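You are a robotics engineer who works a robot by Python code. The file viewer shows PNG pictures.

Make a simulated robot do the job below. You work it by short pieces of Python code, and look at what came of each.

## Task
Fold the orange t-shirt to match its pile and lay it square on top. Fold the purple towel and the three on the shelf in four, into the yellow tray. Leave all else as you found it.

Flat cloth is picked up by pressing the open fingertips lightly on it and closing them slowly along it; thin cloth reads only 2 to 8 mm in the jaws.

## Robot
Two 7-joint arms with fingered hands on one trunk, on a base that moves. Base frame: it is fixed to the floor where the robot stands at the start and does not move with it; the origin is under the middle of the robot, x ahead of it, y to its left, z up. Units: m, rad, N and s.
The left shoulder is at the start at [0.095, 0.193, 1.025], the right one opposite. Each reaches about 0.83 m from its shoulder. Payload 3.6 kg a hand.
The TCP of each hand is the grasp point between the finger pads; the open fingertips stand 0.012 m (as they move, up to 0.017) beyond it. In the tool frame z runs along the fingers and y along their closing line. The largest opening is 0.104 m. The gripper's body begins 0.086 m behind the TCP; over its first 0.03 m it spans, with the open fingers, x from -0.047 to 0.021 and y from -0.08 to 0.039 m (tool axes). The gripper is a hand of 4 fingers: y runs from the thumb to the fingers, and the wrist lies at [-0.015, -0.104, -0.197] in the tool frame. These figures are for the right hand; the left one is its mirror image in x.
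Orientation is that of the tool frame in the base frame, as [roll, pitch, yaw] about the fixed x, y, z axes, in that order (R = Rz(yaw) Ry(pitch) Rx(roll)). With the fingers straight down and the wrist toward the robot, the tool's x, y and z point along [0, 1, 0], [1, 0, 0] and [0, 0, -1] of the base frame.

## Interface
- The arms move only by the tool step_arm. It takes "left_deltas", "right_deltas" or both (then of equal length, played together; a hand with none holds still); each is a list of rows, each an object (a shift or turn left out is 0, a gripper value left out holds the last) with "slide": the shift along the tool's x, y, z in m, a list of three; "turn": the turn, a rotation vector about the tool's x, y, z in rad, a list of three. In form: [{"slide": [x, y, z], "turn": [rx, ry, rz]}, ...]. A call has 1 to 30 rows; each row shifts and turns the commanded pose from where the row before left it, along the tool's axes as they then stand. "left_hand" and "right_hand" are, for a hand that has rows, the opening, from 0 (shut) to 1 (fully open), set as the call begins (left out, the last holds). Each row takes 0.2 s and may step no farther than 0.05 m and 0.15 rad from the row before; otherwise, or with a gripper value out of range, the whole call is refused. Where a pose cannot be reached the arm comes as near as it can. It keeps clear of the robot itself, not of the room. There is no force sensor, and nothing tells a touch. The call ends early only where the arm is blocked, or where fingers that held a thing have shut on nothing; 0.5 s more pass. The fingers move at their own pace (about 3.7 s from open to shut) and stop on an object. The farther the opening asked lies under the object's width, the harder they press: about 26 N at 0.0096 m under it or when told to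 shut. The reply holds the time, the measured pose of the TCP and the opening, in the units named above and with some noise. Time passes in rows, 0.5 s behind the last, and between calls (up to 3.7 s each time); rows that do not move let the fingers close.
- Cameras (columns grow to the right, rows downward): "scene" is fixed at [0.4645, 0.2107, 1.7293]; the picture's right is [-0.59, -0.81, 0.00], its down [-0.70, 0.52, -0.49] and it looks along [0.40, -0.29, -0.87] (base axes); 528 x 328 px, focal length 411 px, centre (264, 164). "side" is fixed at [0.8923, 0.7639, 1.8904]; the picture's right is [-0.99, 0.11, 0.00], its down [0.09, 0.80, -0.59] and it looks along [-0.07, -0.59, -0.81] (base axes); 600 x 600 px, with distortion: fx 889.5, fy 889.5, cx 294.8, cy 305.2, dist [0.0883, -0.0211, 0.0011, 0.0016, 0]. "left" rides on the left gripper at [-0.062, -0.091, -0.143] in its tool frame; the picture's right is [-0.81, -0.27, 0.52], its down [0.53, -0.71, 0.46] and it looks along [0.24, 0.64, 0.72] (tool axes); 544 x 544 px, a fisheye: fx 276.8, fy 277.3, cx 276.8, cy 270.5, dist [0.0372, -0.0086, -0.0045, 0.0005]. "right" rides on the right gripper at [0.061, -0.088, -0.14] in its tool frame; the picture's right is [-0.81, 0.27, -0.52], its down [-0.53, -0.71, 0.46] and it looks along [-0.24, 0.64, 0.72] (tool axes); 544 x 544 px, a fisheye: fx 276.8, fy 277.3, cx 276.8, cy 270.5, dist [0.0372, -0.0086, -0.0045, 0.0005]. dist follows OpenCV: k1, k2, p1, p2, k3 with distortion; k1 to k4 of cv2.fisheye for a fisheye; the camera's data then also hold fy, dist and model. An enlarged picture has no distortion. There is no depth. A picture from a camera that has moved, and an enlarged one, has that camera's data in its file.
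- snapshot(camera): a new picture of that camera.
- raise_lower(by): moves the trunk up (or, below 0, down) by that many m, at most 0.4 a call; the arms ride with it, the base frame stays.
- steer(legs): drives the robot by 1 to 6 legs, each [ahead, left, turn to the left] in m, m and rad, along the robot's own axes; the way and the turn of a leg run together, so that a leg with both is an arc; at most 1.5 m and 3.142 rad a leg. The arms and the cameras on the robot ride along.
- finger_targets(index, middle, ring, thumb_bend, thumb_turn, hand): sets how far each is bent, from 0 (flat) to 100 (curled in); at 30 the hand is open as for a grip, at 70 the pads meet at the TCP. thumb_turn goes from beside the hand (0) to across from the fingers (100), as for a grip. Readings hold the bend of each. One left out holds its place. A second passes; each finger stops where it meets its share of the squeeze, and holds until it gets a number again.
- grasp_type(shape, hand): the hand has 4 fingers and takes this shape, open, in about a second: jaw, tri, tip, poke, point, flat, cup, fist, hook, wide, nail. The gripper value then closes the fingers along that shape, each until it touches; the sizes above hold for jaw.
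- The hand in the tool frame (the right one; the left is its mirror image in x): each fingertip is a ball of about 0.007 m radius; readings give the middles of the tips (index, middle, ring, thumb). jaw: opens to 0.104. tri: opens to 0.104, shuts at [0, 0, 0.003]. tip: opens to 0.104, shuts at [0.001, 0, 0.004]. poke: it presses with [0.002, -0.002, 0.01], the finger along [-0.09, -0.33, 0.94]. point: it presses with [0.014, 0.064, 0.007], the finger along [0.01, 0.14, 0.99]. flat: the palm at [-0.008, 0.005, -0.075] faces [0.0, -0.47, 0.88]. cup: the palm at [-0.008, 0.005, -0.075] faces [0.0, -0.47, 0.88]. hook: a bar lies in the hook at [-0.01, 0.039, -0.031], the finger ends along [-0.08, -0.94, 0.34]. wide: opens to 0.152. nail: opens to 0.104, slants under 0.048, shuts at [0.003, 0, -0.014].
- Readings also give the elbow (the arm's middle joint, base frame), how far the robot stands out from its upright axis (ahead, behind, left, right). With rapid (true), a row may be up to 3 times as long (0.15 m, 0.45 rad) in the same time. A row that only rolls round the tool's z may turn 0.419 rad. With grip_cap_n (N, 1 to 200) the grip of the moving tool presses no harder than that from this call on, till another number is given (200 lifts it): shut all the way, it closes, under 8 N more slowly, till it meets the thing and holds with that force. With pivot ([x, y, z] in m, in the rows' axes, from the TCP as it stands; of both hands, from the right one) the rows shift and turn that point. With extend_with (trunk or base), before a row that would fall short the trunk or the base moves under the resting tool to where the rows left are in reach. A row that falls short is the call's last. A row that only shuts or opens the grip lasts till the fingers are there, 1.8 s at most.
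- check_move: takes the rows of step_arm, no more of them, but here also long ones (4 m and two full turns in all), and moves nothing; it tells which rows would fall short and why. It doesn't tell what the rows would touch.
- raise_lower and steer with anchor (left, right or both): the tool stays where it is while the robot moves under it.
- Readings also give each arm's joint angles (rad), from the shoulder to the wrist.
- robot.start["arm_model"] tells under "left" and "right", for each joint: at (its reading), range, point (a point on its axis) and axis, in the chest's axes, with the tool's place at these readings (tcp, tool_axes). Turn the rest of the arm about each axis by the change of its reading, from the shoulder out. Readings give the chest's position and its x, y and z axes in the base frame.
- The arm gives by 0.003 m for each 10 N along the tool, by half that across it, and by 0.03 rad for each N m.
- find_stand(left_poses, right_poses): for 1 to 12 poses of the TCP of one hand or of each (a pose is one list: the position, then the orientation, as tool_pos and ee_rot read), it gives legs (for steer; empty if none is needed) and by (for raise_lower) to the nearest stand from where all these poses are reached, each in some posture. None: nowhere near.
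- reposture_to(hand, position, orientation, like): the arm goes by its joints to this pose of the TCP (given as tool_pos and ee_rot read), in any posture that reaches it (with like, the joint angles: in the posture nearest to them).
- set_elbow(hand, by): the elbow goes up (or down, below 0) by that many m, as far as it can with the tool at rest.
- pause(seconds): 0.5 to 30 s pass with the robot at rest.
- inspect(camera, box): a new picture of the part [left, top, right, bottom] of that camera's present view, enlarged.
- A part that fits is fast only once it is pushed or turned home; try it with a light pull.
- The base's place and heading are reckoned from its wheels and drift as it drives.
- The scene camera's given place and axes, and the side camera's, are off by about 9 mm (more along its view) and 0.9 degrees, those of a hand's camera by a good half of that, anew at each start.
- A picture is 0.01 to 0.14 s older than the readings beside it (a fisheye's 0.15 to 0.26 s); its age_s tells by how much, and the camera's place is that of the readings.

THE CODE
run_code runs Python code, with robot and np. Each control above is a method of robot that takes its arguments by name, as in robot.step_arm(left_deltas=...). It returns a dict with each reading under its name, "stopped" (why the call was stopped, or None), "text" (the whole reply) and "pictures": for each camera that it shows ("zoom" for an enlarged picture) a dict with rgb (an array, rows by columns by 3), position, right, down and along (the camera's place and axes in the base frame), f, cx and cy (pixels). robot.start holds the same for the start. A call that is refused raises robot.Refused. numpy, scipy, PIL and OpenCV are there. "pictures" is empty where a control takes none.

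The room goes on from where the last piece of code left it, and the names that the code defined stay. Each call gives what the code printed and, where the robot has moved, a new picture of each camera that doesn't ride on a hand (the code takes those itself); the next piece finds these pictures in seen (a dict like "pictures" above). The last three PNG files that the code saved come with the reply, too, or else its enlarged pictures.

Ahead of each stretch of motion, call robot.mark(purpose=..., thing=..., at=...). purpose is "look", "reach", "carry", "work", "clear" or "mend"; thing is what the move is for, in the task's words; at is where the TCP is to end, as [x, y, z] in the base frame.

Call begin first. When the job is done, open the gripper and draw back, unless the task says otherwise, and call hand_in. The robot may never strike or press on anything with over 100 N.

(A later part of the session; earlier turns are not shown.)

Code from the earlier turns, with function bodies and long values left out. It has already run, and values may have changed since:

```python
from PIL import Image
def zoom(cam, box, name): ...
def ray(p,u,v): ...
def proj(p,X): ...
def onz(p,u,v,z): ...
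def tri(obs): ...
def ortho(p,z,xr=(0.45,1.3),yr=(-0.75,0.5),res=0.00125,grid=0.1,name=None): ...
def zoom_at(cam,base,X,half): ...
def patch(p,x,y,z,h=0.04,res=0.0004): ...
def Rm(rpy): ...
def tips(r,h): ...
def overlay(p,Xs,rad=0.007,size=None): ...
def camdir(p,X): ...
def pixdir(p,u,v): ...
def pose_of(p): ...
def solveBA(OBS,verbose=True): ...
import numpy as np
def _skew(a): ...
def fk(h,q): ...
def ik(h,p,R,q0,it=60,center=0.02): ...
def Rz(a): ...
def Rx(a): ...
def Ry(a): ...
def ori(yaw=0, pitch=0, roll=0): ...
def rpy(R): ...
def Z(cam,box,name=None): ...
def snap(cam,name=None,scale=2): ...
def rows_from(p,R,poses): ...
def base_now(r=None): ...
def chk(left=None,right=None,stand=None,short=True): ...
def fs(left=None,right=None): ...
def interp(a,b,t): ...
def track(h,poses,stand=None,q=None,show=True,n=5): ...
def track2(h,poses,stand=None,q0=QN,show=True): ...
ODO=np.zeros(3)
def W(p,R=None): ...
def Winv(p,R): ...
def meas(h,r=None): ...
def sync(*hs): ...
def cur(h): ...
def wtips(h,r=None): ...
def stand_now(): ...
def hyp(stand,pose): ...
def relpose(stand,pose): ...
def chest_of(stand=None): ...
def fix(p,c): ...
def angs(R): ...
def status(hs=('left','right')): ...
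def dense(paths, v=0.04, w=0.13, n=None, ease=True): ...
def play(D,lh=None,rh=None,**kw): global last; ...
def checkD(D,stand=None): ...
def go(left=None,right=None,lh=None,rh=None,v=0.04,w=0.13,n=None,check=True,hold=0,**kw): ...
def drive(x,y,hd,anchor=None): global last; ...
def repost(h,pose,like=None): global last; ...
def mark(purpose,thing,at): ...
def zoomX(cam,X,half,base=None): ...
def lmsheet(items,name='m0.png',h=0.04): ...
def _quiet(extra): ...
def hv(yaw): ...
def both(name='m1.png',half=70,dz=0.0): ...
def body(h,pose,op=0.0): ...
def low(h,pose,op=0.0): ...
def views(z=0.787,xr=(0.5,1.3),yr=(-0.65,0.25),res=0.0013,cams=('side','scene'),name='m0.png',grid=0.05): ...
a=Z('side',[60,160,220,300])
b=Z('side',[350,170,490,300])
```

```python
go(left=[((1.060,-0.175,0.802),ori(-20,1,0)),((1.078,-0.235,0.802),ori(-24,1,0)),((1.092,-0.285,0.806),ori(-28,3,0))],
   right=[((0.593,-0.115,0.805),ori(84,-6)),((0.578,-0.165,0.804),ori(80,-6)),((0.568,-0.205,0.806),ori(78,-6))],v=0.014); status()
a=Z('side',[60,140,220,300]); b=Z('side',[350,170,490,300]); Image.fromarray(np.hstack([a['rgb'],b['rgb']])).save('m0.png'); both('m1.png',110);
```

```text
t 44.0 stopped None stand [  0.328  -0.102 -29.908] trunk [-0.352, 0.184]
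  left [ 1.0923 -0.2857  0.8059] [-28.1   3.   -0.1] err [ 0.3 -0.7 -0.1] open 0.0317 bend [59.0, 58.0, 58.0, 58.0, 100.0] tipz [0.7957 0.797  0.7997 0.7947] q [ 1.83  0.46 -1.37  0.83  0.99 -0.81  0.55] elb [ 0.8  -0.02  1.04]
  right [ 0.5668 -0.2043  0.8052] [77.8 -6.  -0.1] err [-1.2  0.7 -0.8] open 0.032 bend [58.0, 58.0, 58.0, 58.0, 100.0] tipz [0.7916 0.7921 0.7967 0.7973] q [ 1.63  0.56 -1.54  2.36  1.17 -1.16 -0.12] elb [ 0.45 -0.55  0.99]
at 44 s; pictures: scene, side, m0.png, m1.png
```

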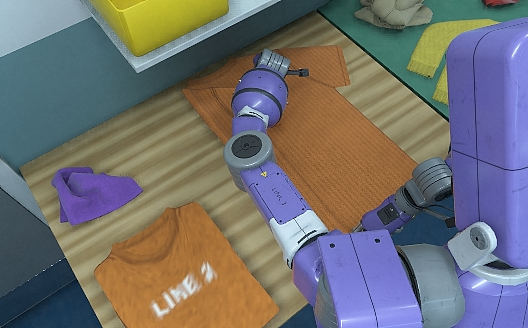

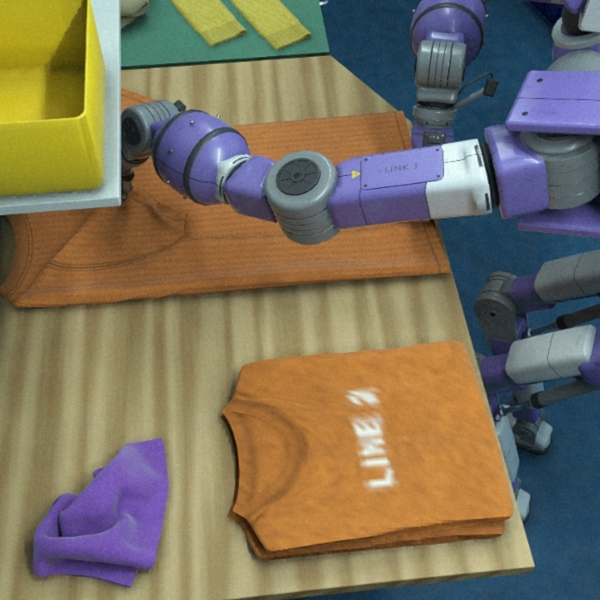

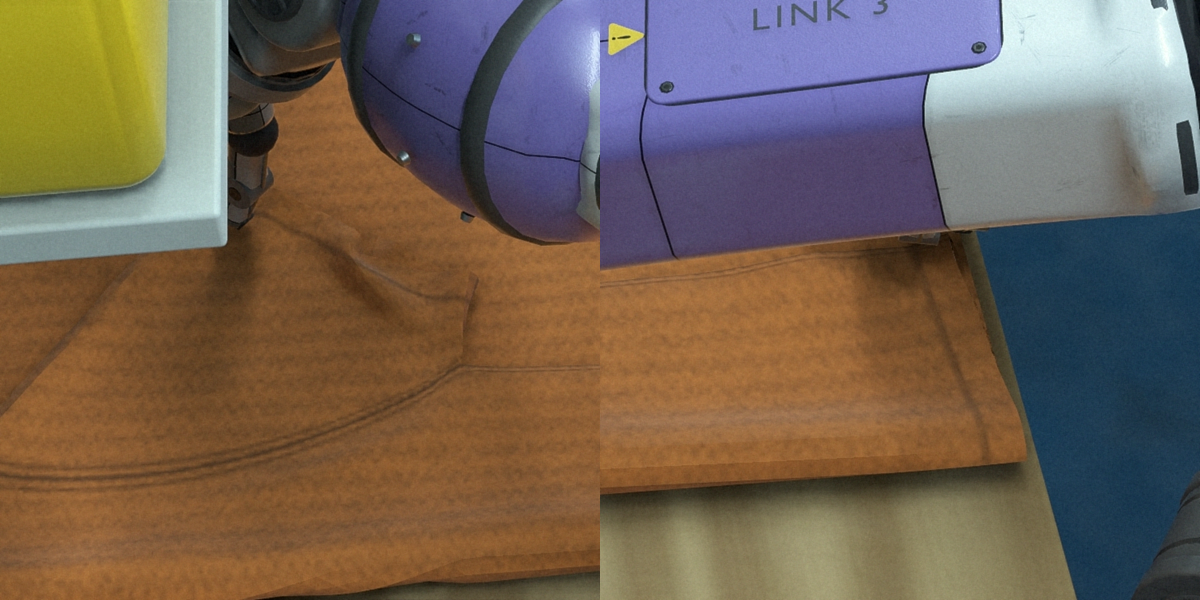

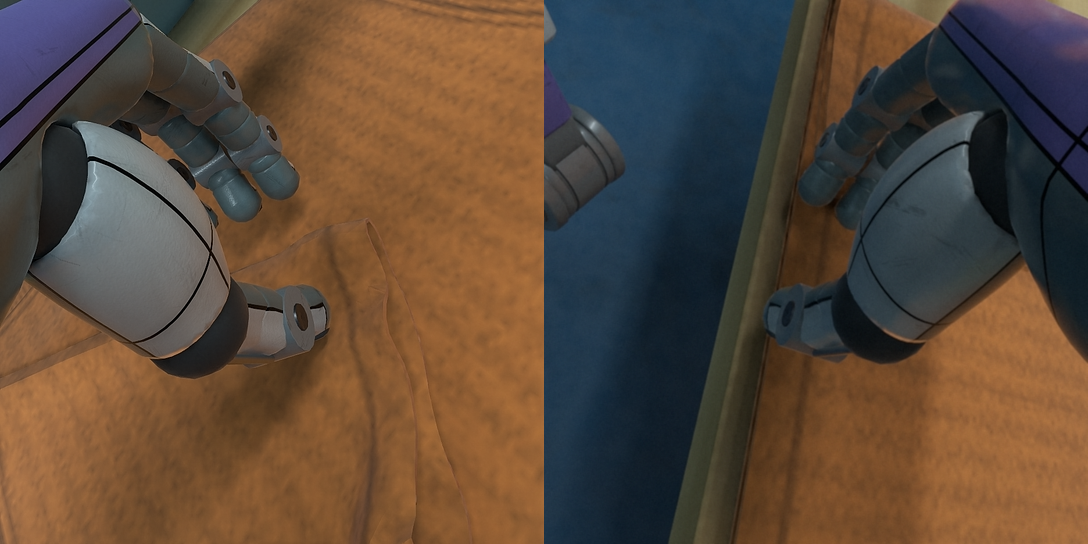

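```python
def rel(x,y,z,yaw=0,pitch=0,roll=0,stand=None):
    b=stand_now() if stand is None else stand
    return (np.array([b[0],b[1],0])+Rz(b[2])@[x,y,z], ori(b[2]+yaw,pitch,roll))
mark('reach','orange t-shirt, right sleeve and hem corner',[1.06,-0.53,0.83])
ok=go(left=[((1.07,-0.275,0.84),ori(-30,5,0)),rel(0.58,0.10,0.88,-20,5),rel(0.45,0.14,0.88,-45,0)],
   right=[((0.58,-0.225,0.84),ori(70,-3)),rel(0.45,-0.14,0.875,50,0),rel(0.58,-0.27,0.88,20,5)],lh=0.43,rh=0.45,v=0.045)
status()
if ok:
    drive(0.33,-0.29,30); status(); views()
    a=snap('left'); b=snap('right'); Image.fromarray(np.hstack([a['rgb'],b['rgb']])).save('m1.png')
```

```text
t 47.0 stopped None stand [  0.328  -0.102 -29.908] trunk [-0.352, 0.184]
  left [ 0.7881 -0.2053  0.8808] [-74.8   0.1  -0.2] err [-0.3 -0.7  0.8] open 0.0428 bend [53.0, 53.0, 53.0, 54.0, 100.0] tipz [0.8699 0.8692 0.8741 0.8711] q [ 1.89  1.16 -1.46  2.26  1.21 -0.94  0.39] elb [0.76 0.19 1.09]
  right [ 0.6951 -0.6247  0.8787] [-9.8  5.   0.1] err [-1.5  0.1 -1.3] open 0.0454 bend [53.0, 52.0, 52.0, 54.0, 100.0] tipz [0.8702 0.8698 0.875  0.8666] q [ 1.66  1.17 -1.16  1.82  1.17 -0.89  0.34] elb [ 0.28 -0.62  1.06]
t 50.0 stopped None stand [ 0.329 -0.292 29.794] trunk [-0.352, 0.184]
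  left [0.6516 0.0519 0.8806] [-15.2   0.   -0.3] err [0. 0. 0.] open 0.0428 bend [53.0, 53.0, 53.0, 54.0, 100.0] tipz [0.8696 0.869  0.8738 0.8709] q [ 1.89  1.16 -1.46  2.26  1.21 -0.94  0.39] elb [0.3  0.23 1.09]
  right [ 0.966  -0.2405  0.8788] [49.9  5.  -0.1] err [0. 0. 0.] open 0.0454 bend [53.0, 52.0, 52.0, 54.0, 100.0] tipz [0.8702 0.87   0.8752 0.8667] q [ 1.66  1.17 -1.16  1.82  1.17 -0.9   0.34] elb [ 0.75 -0.59  1.06]
at 50 s; pictures: scene, side, m0.png, m1.png
```

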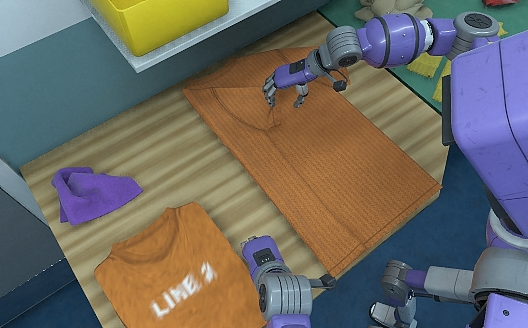

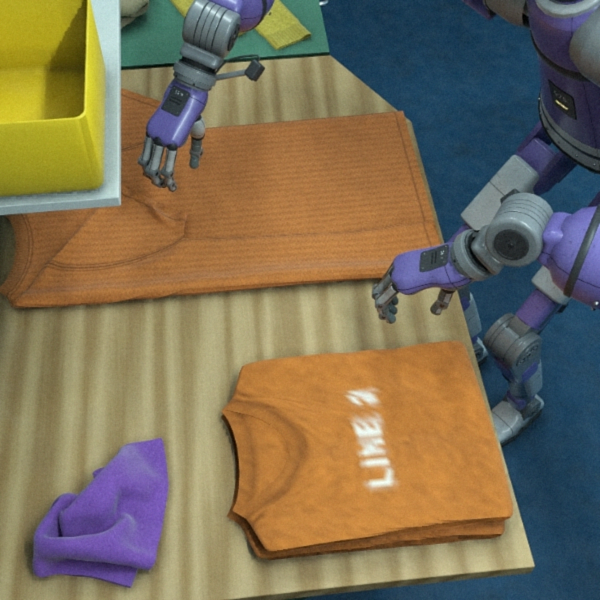

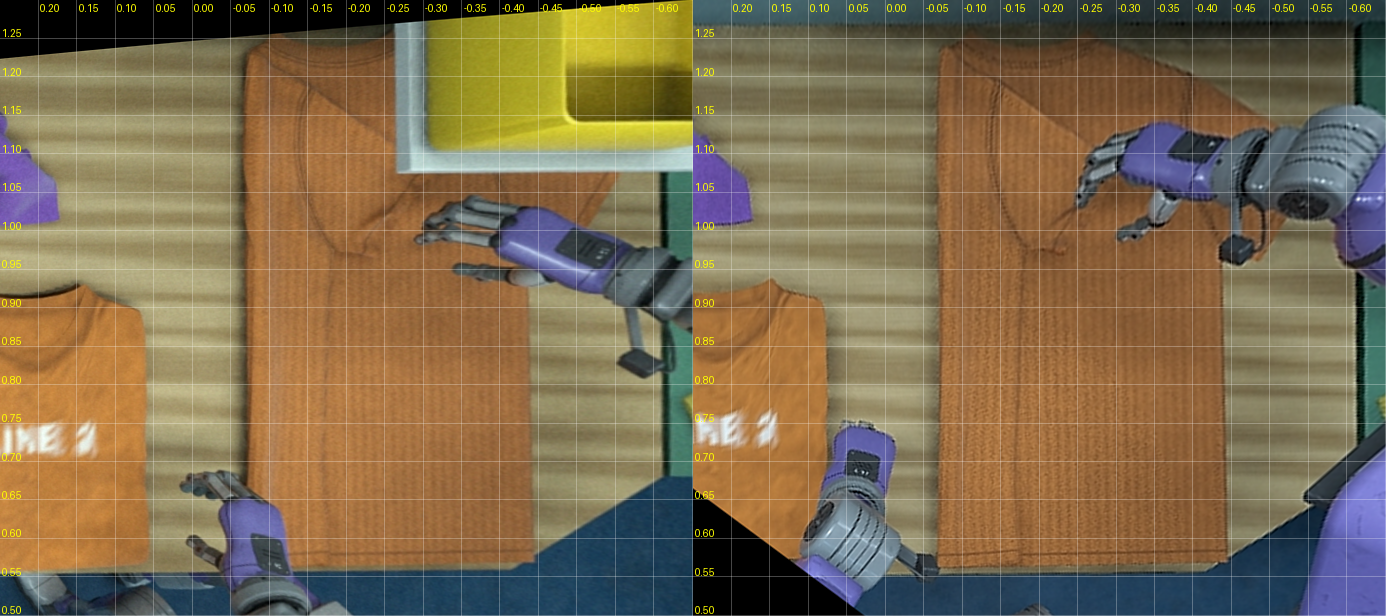

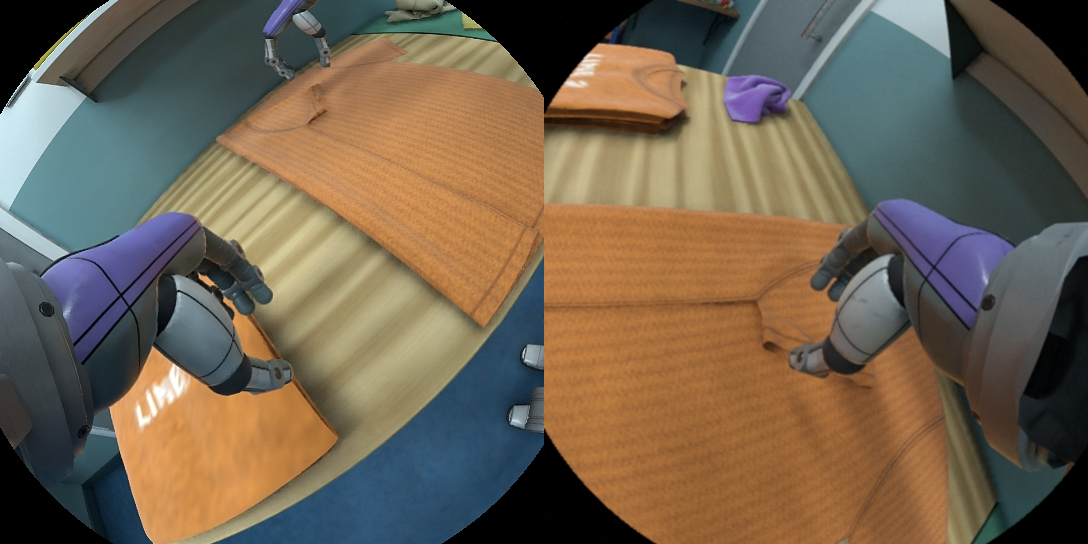

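```python
GR=np.array([1.070,-0.527]); YR=-22; GL=np.array([0.588,-0.407]); YL=-82
ok=go(left=[((0.63,-0.12,0.87),ori(-45,0)),((0.60,-0.30,0.85),ori(-70,1)),((*GL,0.82),ori(YL,1.5))],
   right=[((1.00,-0.35,0.87),ori(25,4)),((1.05,-0.47,0.85),ori(-5,2)),((*GR,0.82),ori(YR,1.5))],lh=0.38,rh=0.40,v=0.045); status()
if ok:
    lmsheet([('right',(1.095,-0.568,0.784)),('right',(0.962,-0.484,0.784)),('right',(1.27,-0.618,0.78)),('scene',(1.27,-0.618,0.78)),('left',(0.565,-0.445,0.784)),('left','tCh'),('side',(0.565,-0.445,0.784)),('side',(0.962,-0.484,0.784))],h=0.03)
    both('m1.png',100)
```

```text
t 53.6 stopped None stand [ 0.329 -0.292 29.794] trunk [-0.352, 0.184]
  left [ 0.5882 -0.4076  0.8201] [-81.8   1.6   0. ] err [ 0.2 -0.6  0.1] open 0.0403 bend [55.0, 55.0, 54.0, 55.0, 100.0] tipz [0.8097 0.8092 0.8136 0.8097] q [ 1.63 -0.13 -1.65  2.02  0.99 -1.1   0.2 ] elb [ 0.57 -0.01  0.97]
  right [ 1.0706 -0.5277  0.8197] [-22.    1.3   0.2] err [ 0.6 -0.7 -0.3] open 0.0428 bend [54.0, 54.0, 54.0, 53.0, 100.0] tipz [0.8091 0.8097 0.8138 0.8093] q [ 1.52  1.35 -1.16  1.45  0.83 -1.06  1.22] elb [ 0.72 -0.64  1.08]
at 54 s; pictures: scene, side, m0.png, m1.png
```

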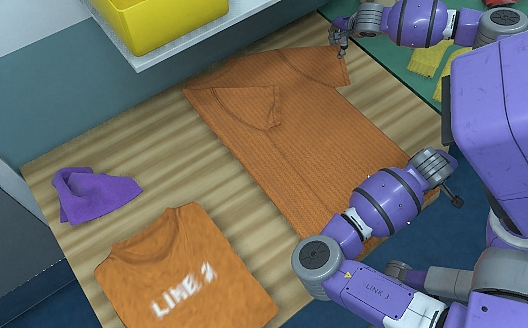

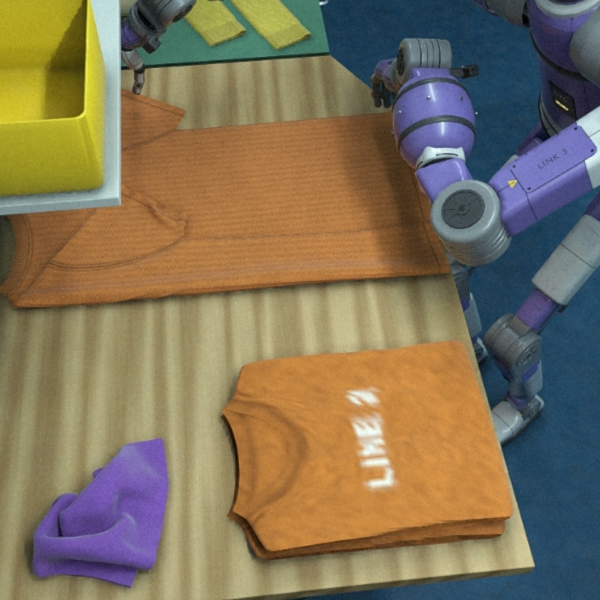

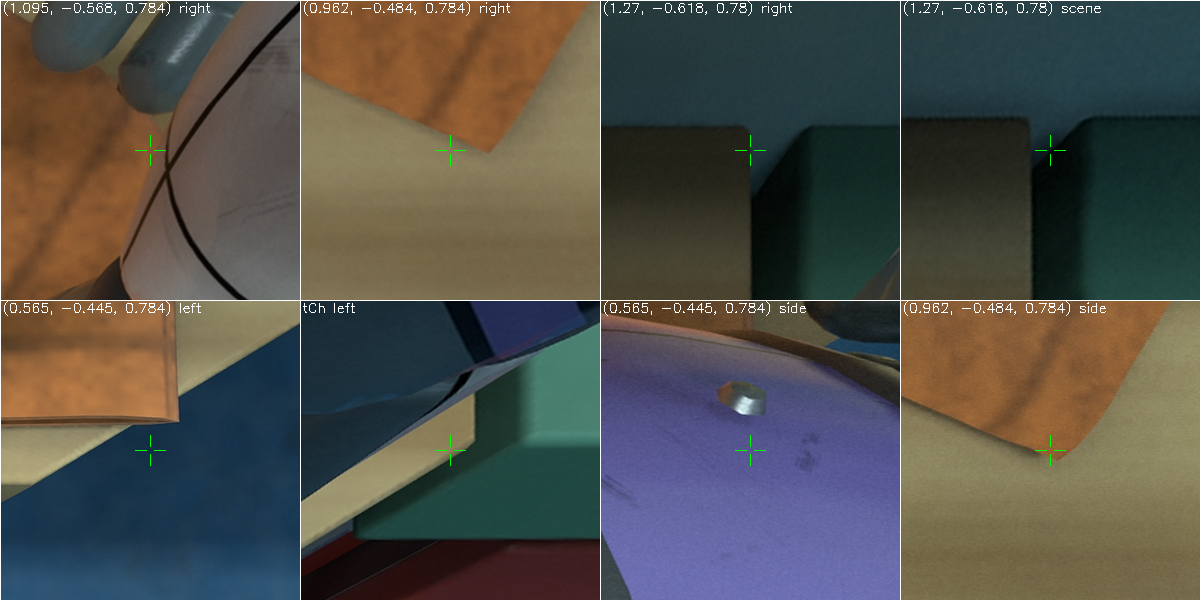

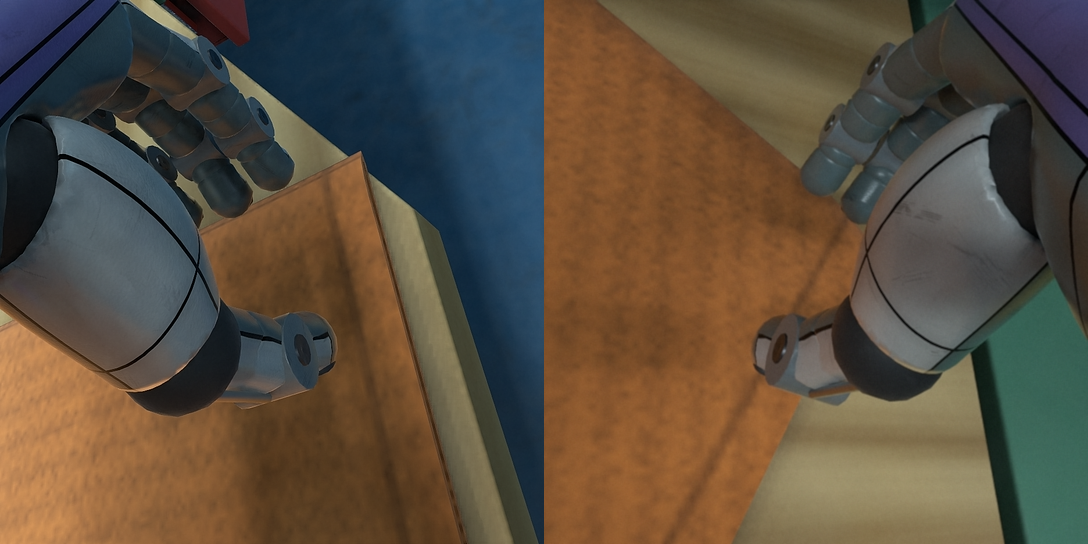

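```python
ODO[:2]+=[-0.002,0.005]
GR=np.array([1.070,-0.535]); GL=np.array([0.588,-0.413]); YR=-26
go(left=[((*GL,0.802),ori(YL,1)),((*GL,0.792),ori(YL,1))],right=[((*GR,0.802),ori(YR,1)),((*GR,0.792),ori(YR,1))],v=0.012); status()
GL2=GL-0.016*hv(YL)
go(left=[((*GL2,0.792),ori(YL,1))],right=[((*GR,0.792),ori(YR,1))],lh=0,rh=0,n=7,hold=2,check=False); status(); both()
```

```text
t 54.8 stopped None stand [ 0.327 -0.287 29.794] trunk [-0.352, 0.184]
  left [ 0.5879 -0.4134  0.7937] [-81.9   0.8   0.1] err [-0.1 -0.4  1.7] open 0.0407 bend [55.0, 55.0, 54.0, 55.0, 100.0] tipz [0.783  0.7825 0.7868 0.7829] q [ 1.47 -0.14 -1.64  1.95  0.91 -1.17  0.09] elb [ 0.55 -0.02  0.93]
  right [ 1.0701 -0.5347  0.7928] [-26.3   0.9   0.1] err [0.1 0.3 0.8] open 0.0428 bend [54.0, 54.0, 54.0, 53.0, 100.0] tipz [0.782  0.7826 0.7867 0.7836] q [ 1.48  1.31 -1.18  1.38  0.81 -1.03  1.29] elb [ 0.72 -0.63  1.06]
t 57.0 stopped None stand [ 0.327 -0.287 29.794] trunk [-0.352, 0.184]
  left [ 0.5855 -0.3985  0.7944] [-81.9   1.1   0.1] err [-0.3 -1.3  2.4] open 0.0 bend [69.0, 70.0, 71.0, 70.0, 100.0] tipz [0.7829 0.7822 0.7864 0.7832] q [ 1.41 -0.09 -1.59  1.99  0.9  -1.22  0.04] elb [ 0.53 -0.01  0.92]
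  right [ 1.0704 -0.5344  0.794 ] [-26.2   0.9   0.1] err [0.4 0.6 2. ] open 0.0 bend [69.0, 71.0, 72.0, 70.0, 100.0] tipz [0.7823 0.7816 0.7868 0.7835] q [ 1.48  1.31 -1.18  1.38  0.81 -1.04  1.29] elb [ 0.72 -0.63  1.06]
at 57 s; pictures: scene, side, m1.png
```

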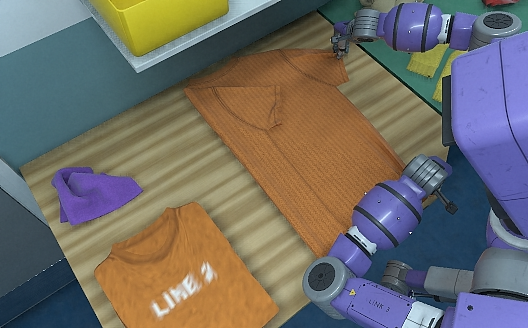

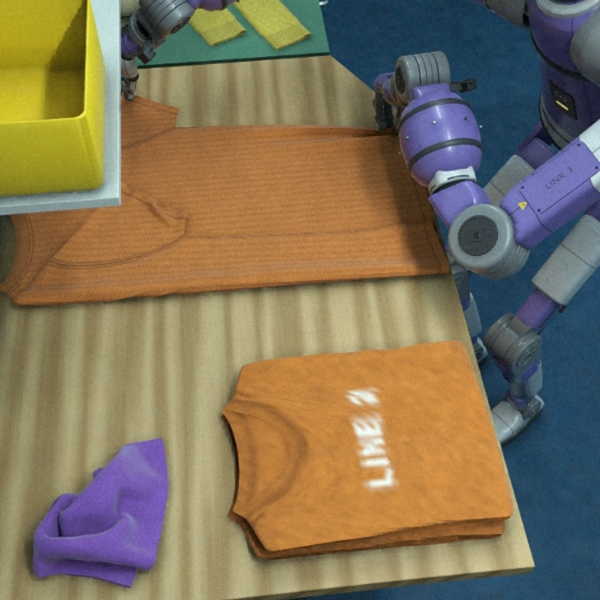

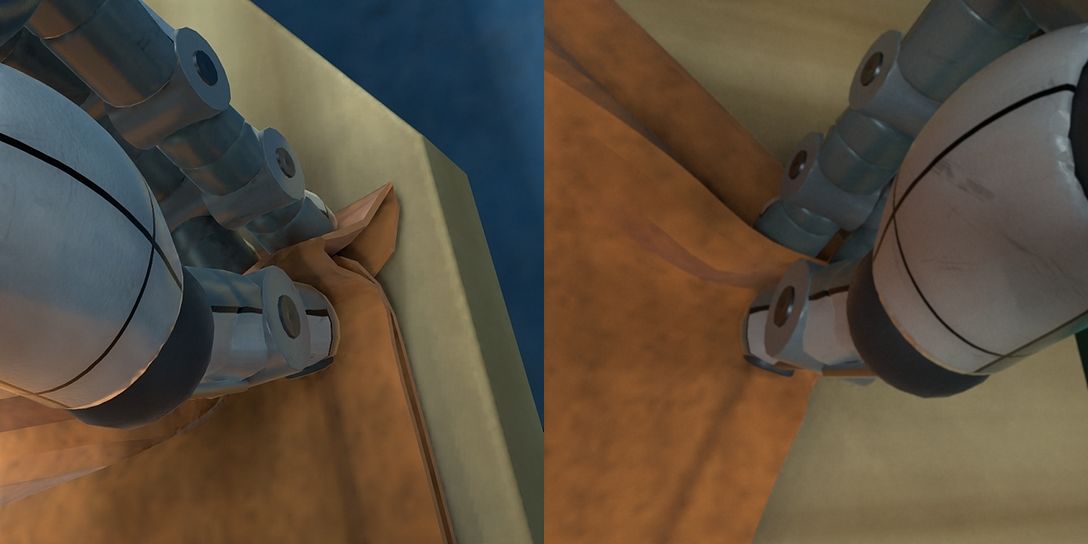

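```python
Rp=[((1.07,-0.52,0.83),ori(-23,4,0)),((1.07,-0.457,0.875),ori(-13,10,-5)),((1.07,-0.35,0.90),ori(0,15,-14)),((1.07,-0.255,0.885),ori(15,15,-34)),((1.07,-0.178,0.84),ori(30,15,-55))]
Lp=[((0.586,-0.394,0.815),ori(-83,4)),((0.586,-0.373,0.835),ori(-85,8)),((0.586,-0.34,0.845),ori(-87,15)),((0.586,-0.31,0.835),ori(-89,24)),((0.586,-0.287,0.818),ori(-90,33))]
mark('work','orange t-shirt, fold the right side in',Rp[-1][0])
go(left=Lp,right=Rp,v=0.024); status(); views()
a=snap('left'); b=snap('right'); Image.fromarray(np.hstack([a['rgb'],b['rgb']])).save('m1.png')
```

```text
t 61.6 stopped None stand [ 0.327 -0.287 29.794] trunk [-0.352, 0.184]
  left [ 0.5859 -0.2874  0.818 ] [-89.9  33.   -0.2] err [-0.1 -0.4  0. ] open 0.0 bend [68.0, 71.0, 72.0, 70.0, 100.0] tipz [0.8091 0.8087 0.8098 0.8024] q [ 1.22  0.48 -1.3   2.07  1.7  -0.85 -0.97] elb [0.4  0.12 0.9 ]
  right [ 1.071  -0.1779  0.84  ] [ 29.8  14.9 -54.9] err [ 1.   0.1 -0. ] open 0.0 bend [68.0, 72.0, 72.0, 70.0, 100.0] tipz [0.8263 0.8395 0.8557 0.8271] q [ 1.74  0.45 -1.55  1.22  0.   -1.48  0.83] elb [ 0.78 -0.37  1.01]
at 63 s; pictures: scene, side, m0.png, m1.png
```

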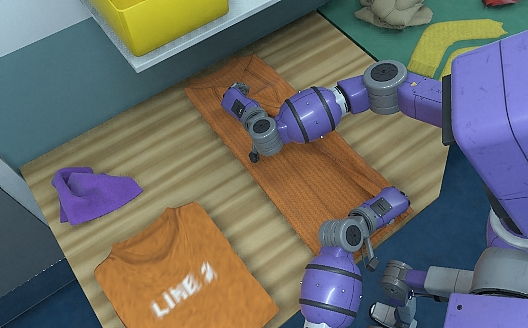

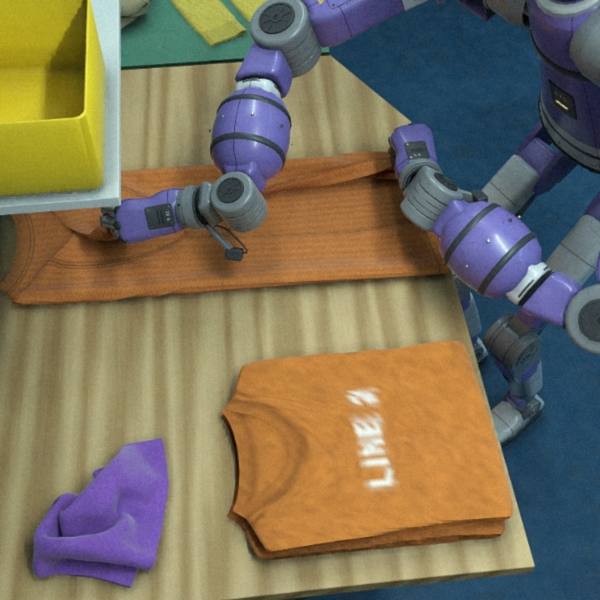

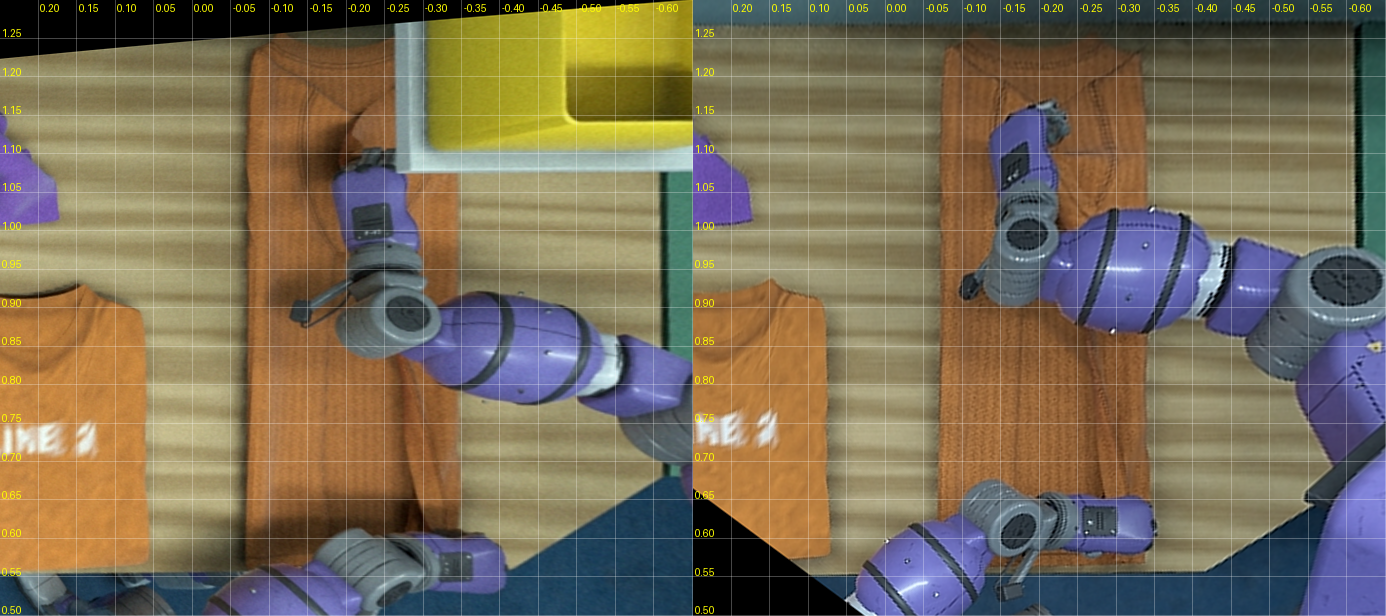

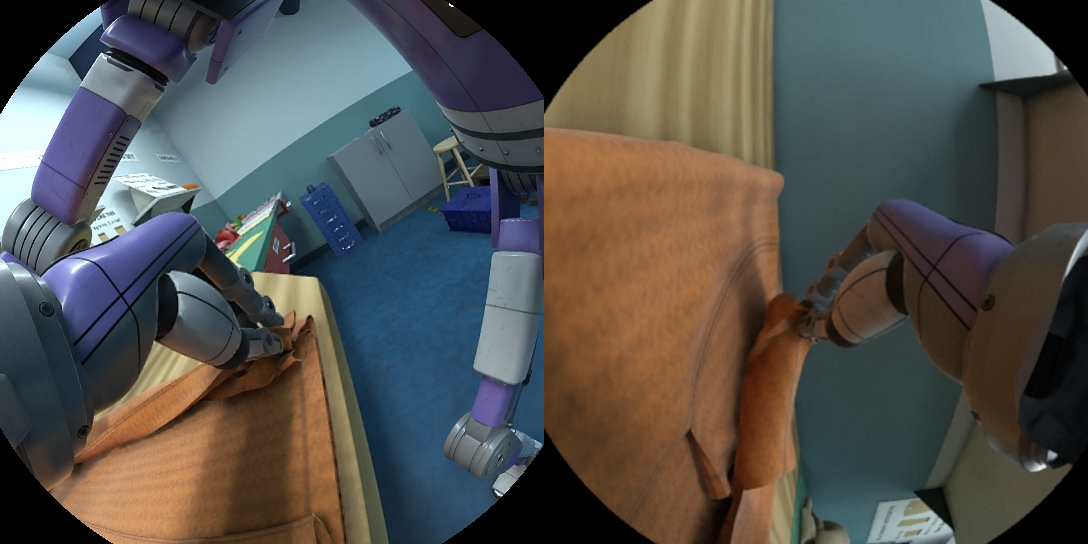

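```python
mark('clear','orange t-shirt',[1.07,-0.176,0.837])
go(right=[((1.07,-0.176,0.837),ori(30,15,-55))],left=[((0.586,-0.277,0.817),ori(-90,31))],lh=0.3,rh=0.3,n=6,check=False)
mark('work','orange t-shirt, smooth the cuff and hem corner',[1.09,-0.12,0.81])
go(right=[((1.066,-0.20,0.864),ori(25,10,-33)),((1.060,-0.255,0.845),ori(20,4,-8))],
   left=[((0.59,-0.282,0.832),ori(-90,18)),((0.596,-0.298,0.83),ori(-88,3))],v=0.03); status()
views(z=0.795,xr=(0.52,1.28),yr=(-0.42,0.0),res=0.0009); both('m1.png',110);
```

```text
t 66.2 stopped None stand [ 0.327 -0.287 29.794] trunk [-0.352, 0.184]
  left [ 0.5954 -0.2983  0.8298] [-87.8   2.9   0.1] err [-0.6 -0.3 -0.2] open 0.0311 bend [58.0, 58.0, 58.0, 58.0, 100.0] tipz [0.82   0.8204 0.8237 0.8184] q [ 1.56  0.21 -1.46  2.16  1.23 -1.17 -0.21] elb [0.52 0.08 0.96]
  right [ 1.0606 -0.2547  0.8445] [20.2  4.  -8.1] err [ 0.6  0.3 -0.5] open 0.0319 bend [58.0, 58.0, 58.0, 58.0, 100.0] tipz [0.8341 0.8364 0.8431 0.8325] q [ 1.69  0.92 -1.19  1.5   0.72 -1.13  0.79] elb [ 0.78 -0.52  1.04]
at 66 s; pictures: scene, side, m0.png, m1.png
```

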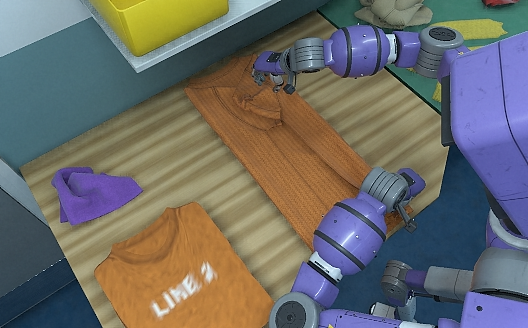

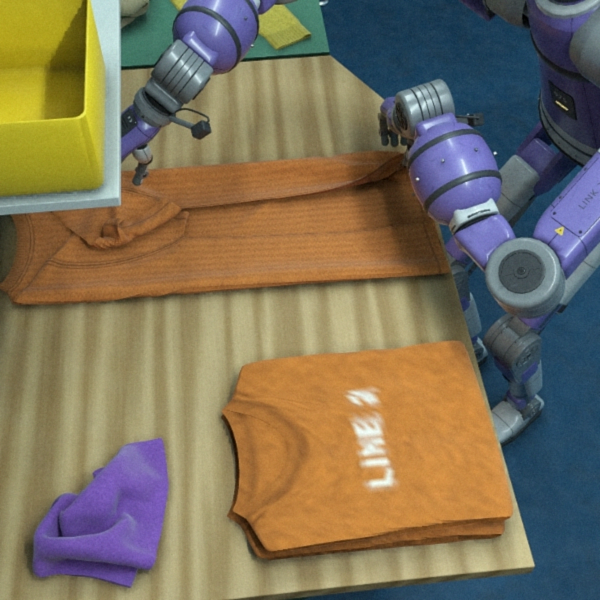

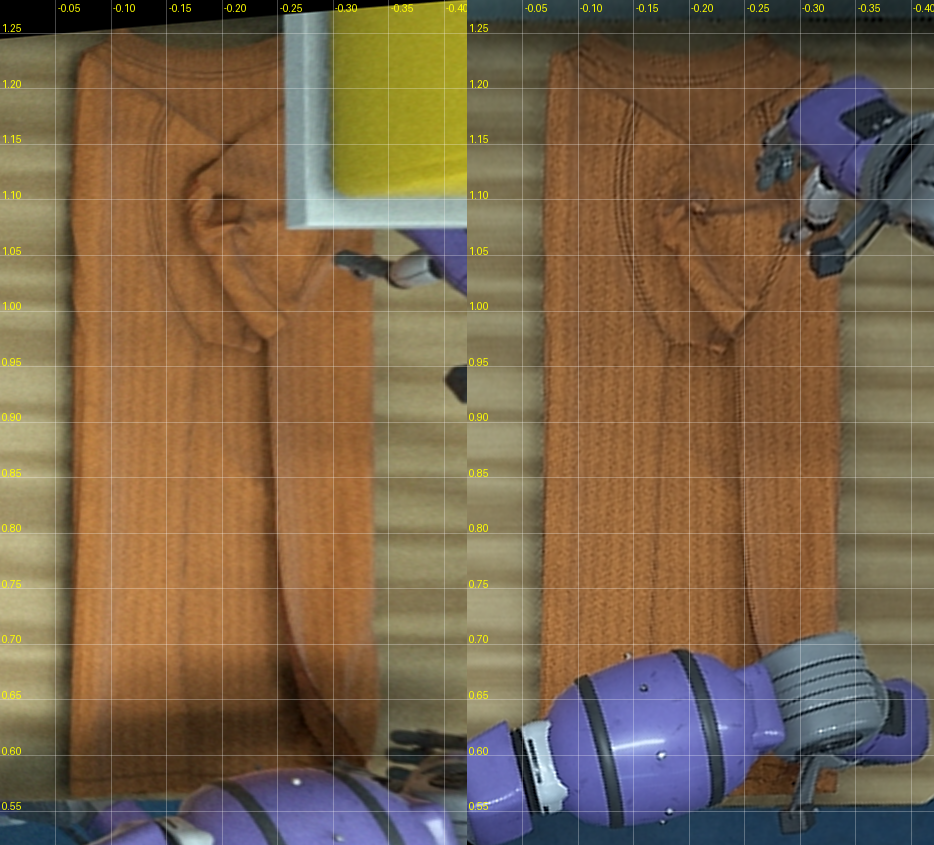

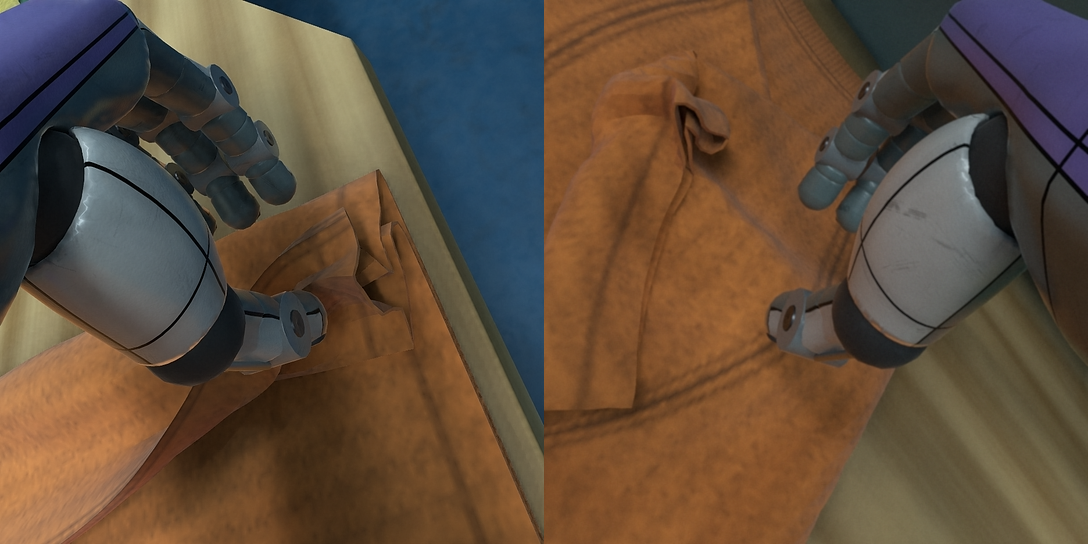

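```python
a=zoomX('left',[0.59,-0.295,0.795],60); b=zoomX('right',[1.06,-0.2,0.80],110)
Image.fromarray(a['rgb']).resize((900,900),Image.LANCZOS).save('m0.png')
Image.fromarray(np.hstack([ortho(a,0.797,(0.54,0.68),(-0.36,-0.22),0.00025,0.02),ortho(b,0.803,(0.96,1.156),(-0.30,-0.104),0.00035,0.02)[:560]])).save('m1.png')
```

```text
at 66 s; pictures: m0.png, m1.png
```

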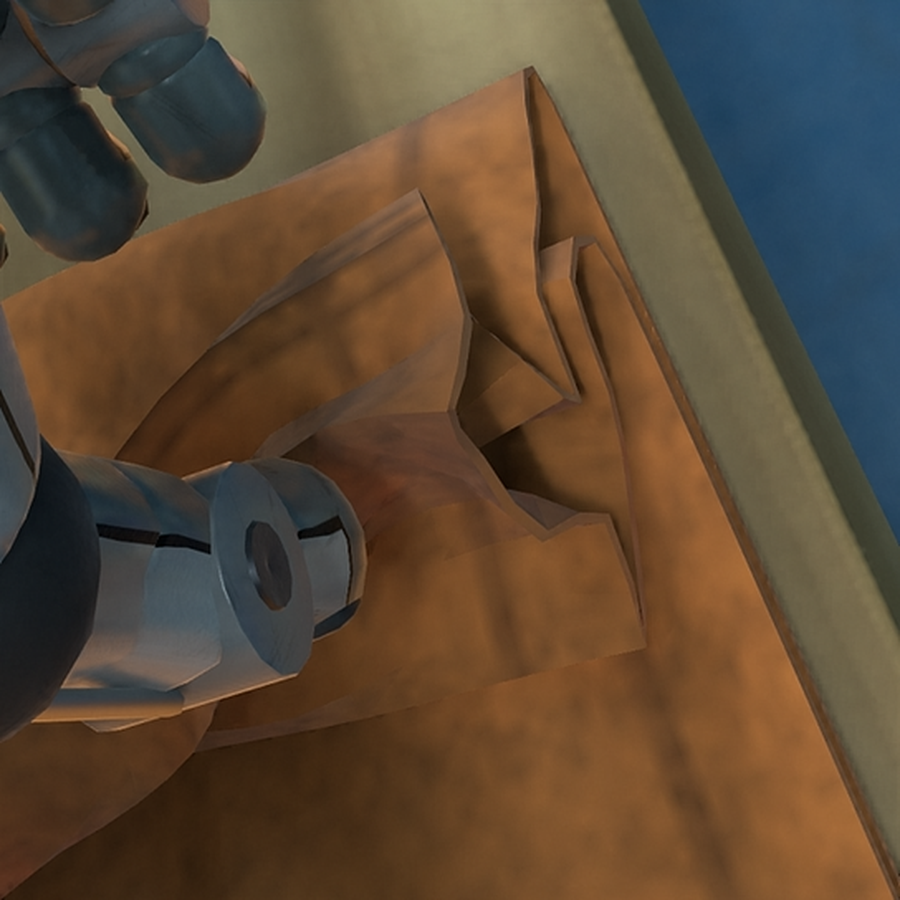

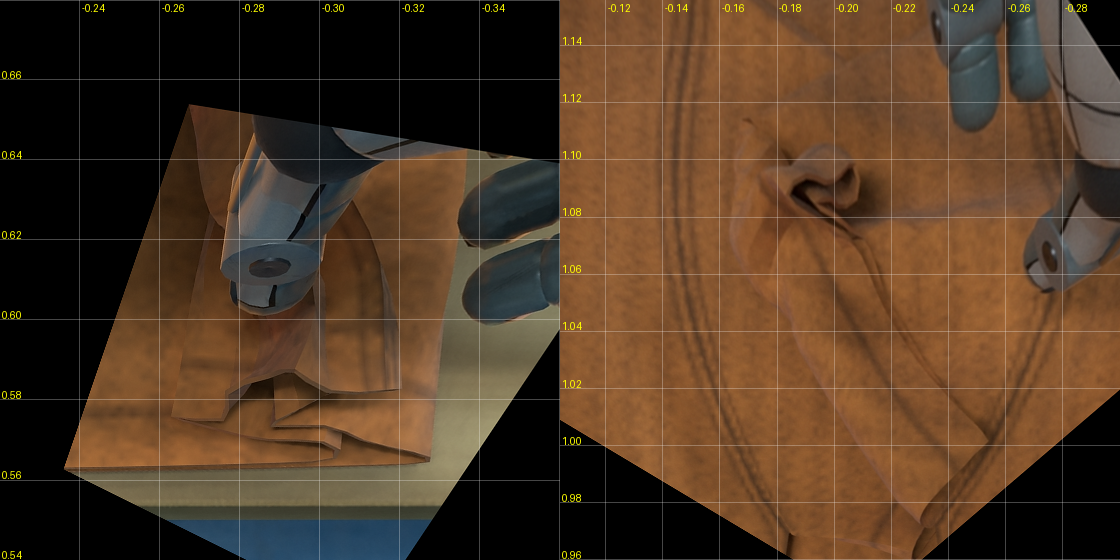

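```python
go(right=[((1.056,-0.256,0.812),ori(20,2,0)),((1.060,-0.235,0.807),ori(20,1,0)),((1.074,-0.175,0.807),ori(24,1,0)),((1.088,-0.115,0.81),ori(28,3,0))],
   left=[((0.594,-0.310,0.815),ori(-88,-14)),((0.593,-0.295,0.811),ori(-87,-15)),((0.583,-0.245,0.808),ori(-83,-15)),((0.574,-0.195,0.808),ori(-80,-13))],v=0.014); status()
both('m1.png',130); views(z=0.795,xr=(0.52,1.28),yr=(-0.42,0.0),res=0.0009); 
```

```text
t 69.6 stopped None stand [ 0.327 -0.287 29.794] trunk [-0.352, 0.184]
  left [ 0.5736 -0.1953  0.8079] [-80.2 -12.9  -0.2] err [-0.4 -0.3 -0.1] open 0.0311 bend [58.0, 58.0, 58.0, 58.0, 100.0] tipz [0.7923 0.7925 0.7953 0.8032] q [ 1.65  0.4  -1.53  2.3   1.18 -1.32 -0.06] elb [0.49 0.14 0.99]
  right [ 1.0883 -0.1146  0.8099] [27.8  3.   0.3] err [ 0.3  0.4 -0.1] open 0.0319 bend [58.0, 58.0, 58.0, 58.0, 100.0] tipz [0.8001 0.7997 0.8041 0.7982] q [ 1.74  0.48 -1.16  0.91  0.86 -0.9   0.51] elb [ 0.79 -0.39  1.02]
at 70 s; pictures: scene, side, m1.png, m0.png
```

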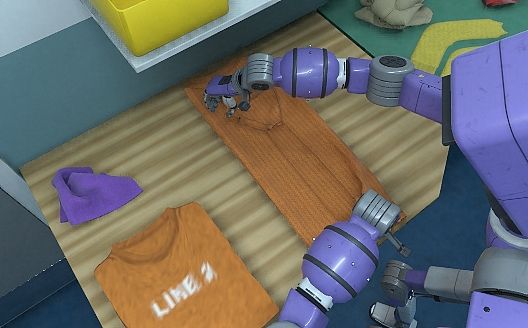

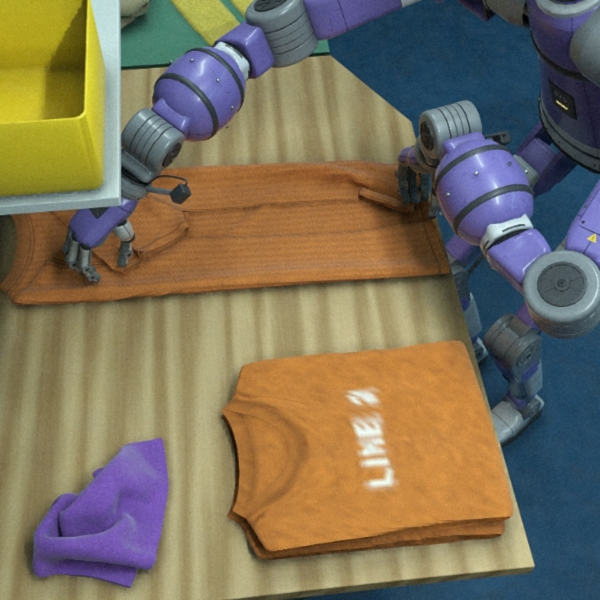

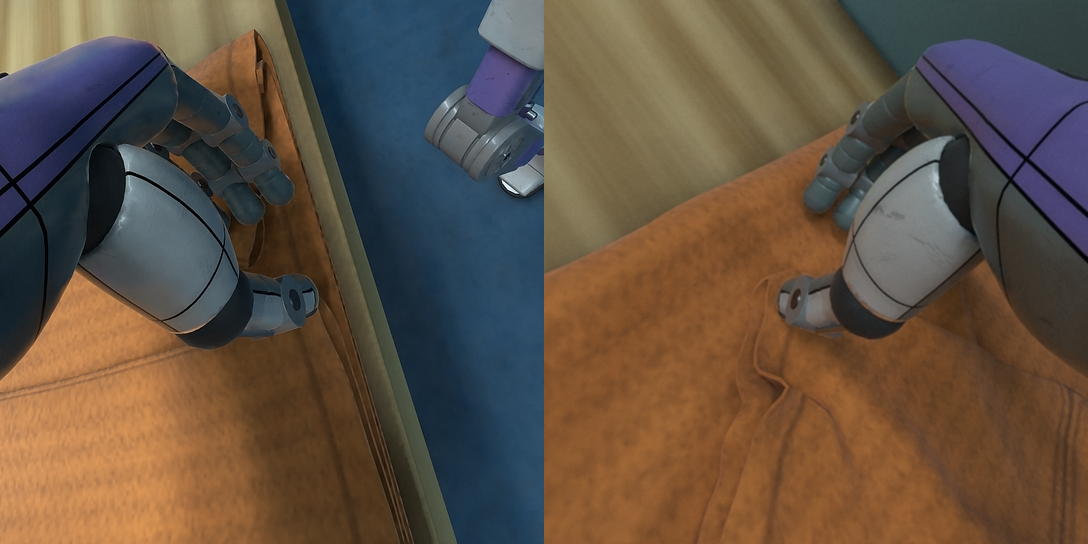

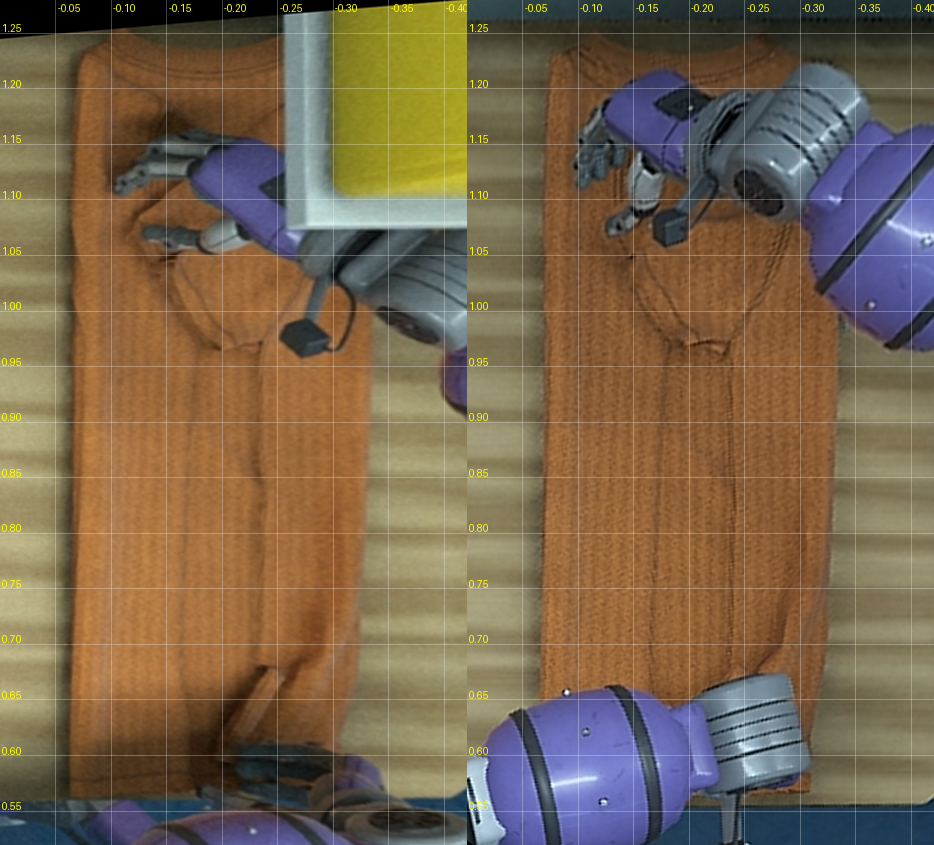

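```python
mark('clear','orange t-shirt',[0.60,-0.19,0.87])
go(right=[((1.075,-0.125,0.84),ori(28,4,0)),((0.95,-0.36,0.88),ori(30,5,0))],left=[((0.575,-0.196,0.835),ori(-78,-10)),((0.60,-0.20,0.865),ori(-65,0))],v=0.04); status()
a=zoomX('left',[0.62,-0.25,0.79],130); b=Z('side',[300,130,450,280])
Image.fromarray(np.hstack([np.array(Image.fromarray(a['rgb']).resize((600,600))),b['rgb']])).save('m1.png')
views(z=0.79,xr=(0.52,1.28),yr=(-0.42,0.0),res=0.0009); 
```

```text
t 72.0 stopped None stand [ 0.327 -0.287 29.794] trunk [-0.352, 0.184]
  left [ 0.6003 -0.2004  0.8647] [-65.1   0.2  -0. ] err [ 0.3 -0.4 -0.3] open 0.0311 bend [58.0, 58.0, 58.0, 58.0, 100.0] tipz [0.8539 0.8543 0.8575 0.8544] q [ 1.62  0.52 -1.34  2.4   1.17 -1.22  0.13] elb [0.46 0.16 0.99]
  right [ 0.9503 -0.3606  0.8794] [30.1  4.9 -0. ] err [ 0.3 -0.6 -0.6] open 0.0319 bend [58.0, 58.0, 58.0, 58.0, 100.0] tipz [0.8703 0.87   0.8744 0.867 ] q [ 1.51  1.52 -1.11  2.04  1.02 -0.83  0.71] elb [ 0.68 -0.66  1.11]
at 72 s; pictures: scene, side, m1.png, m0.png
```

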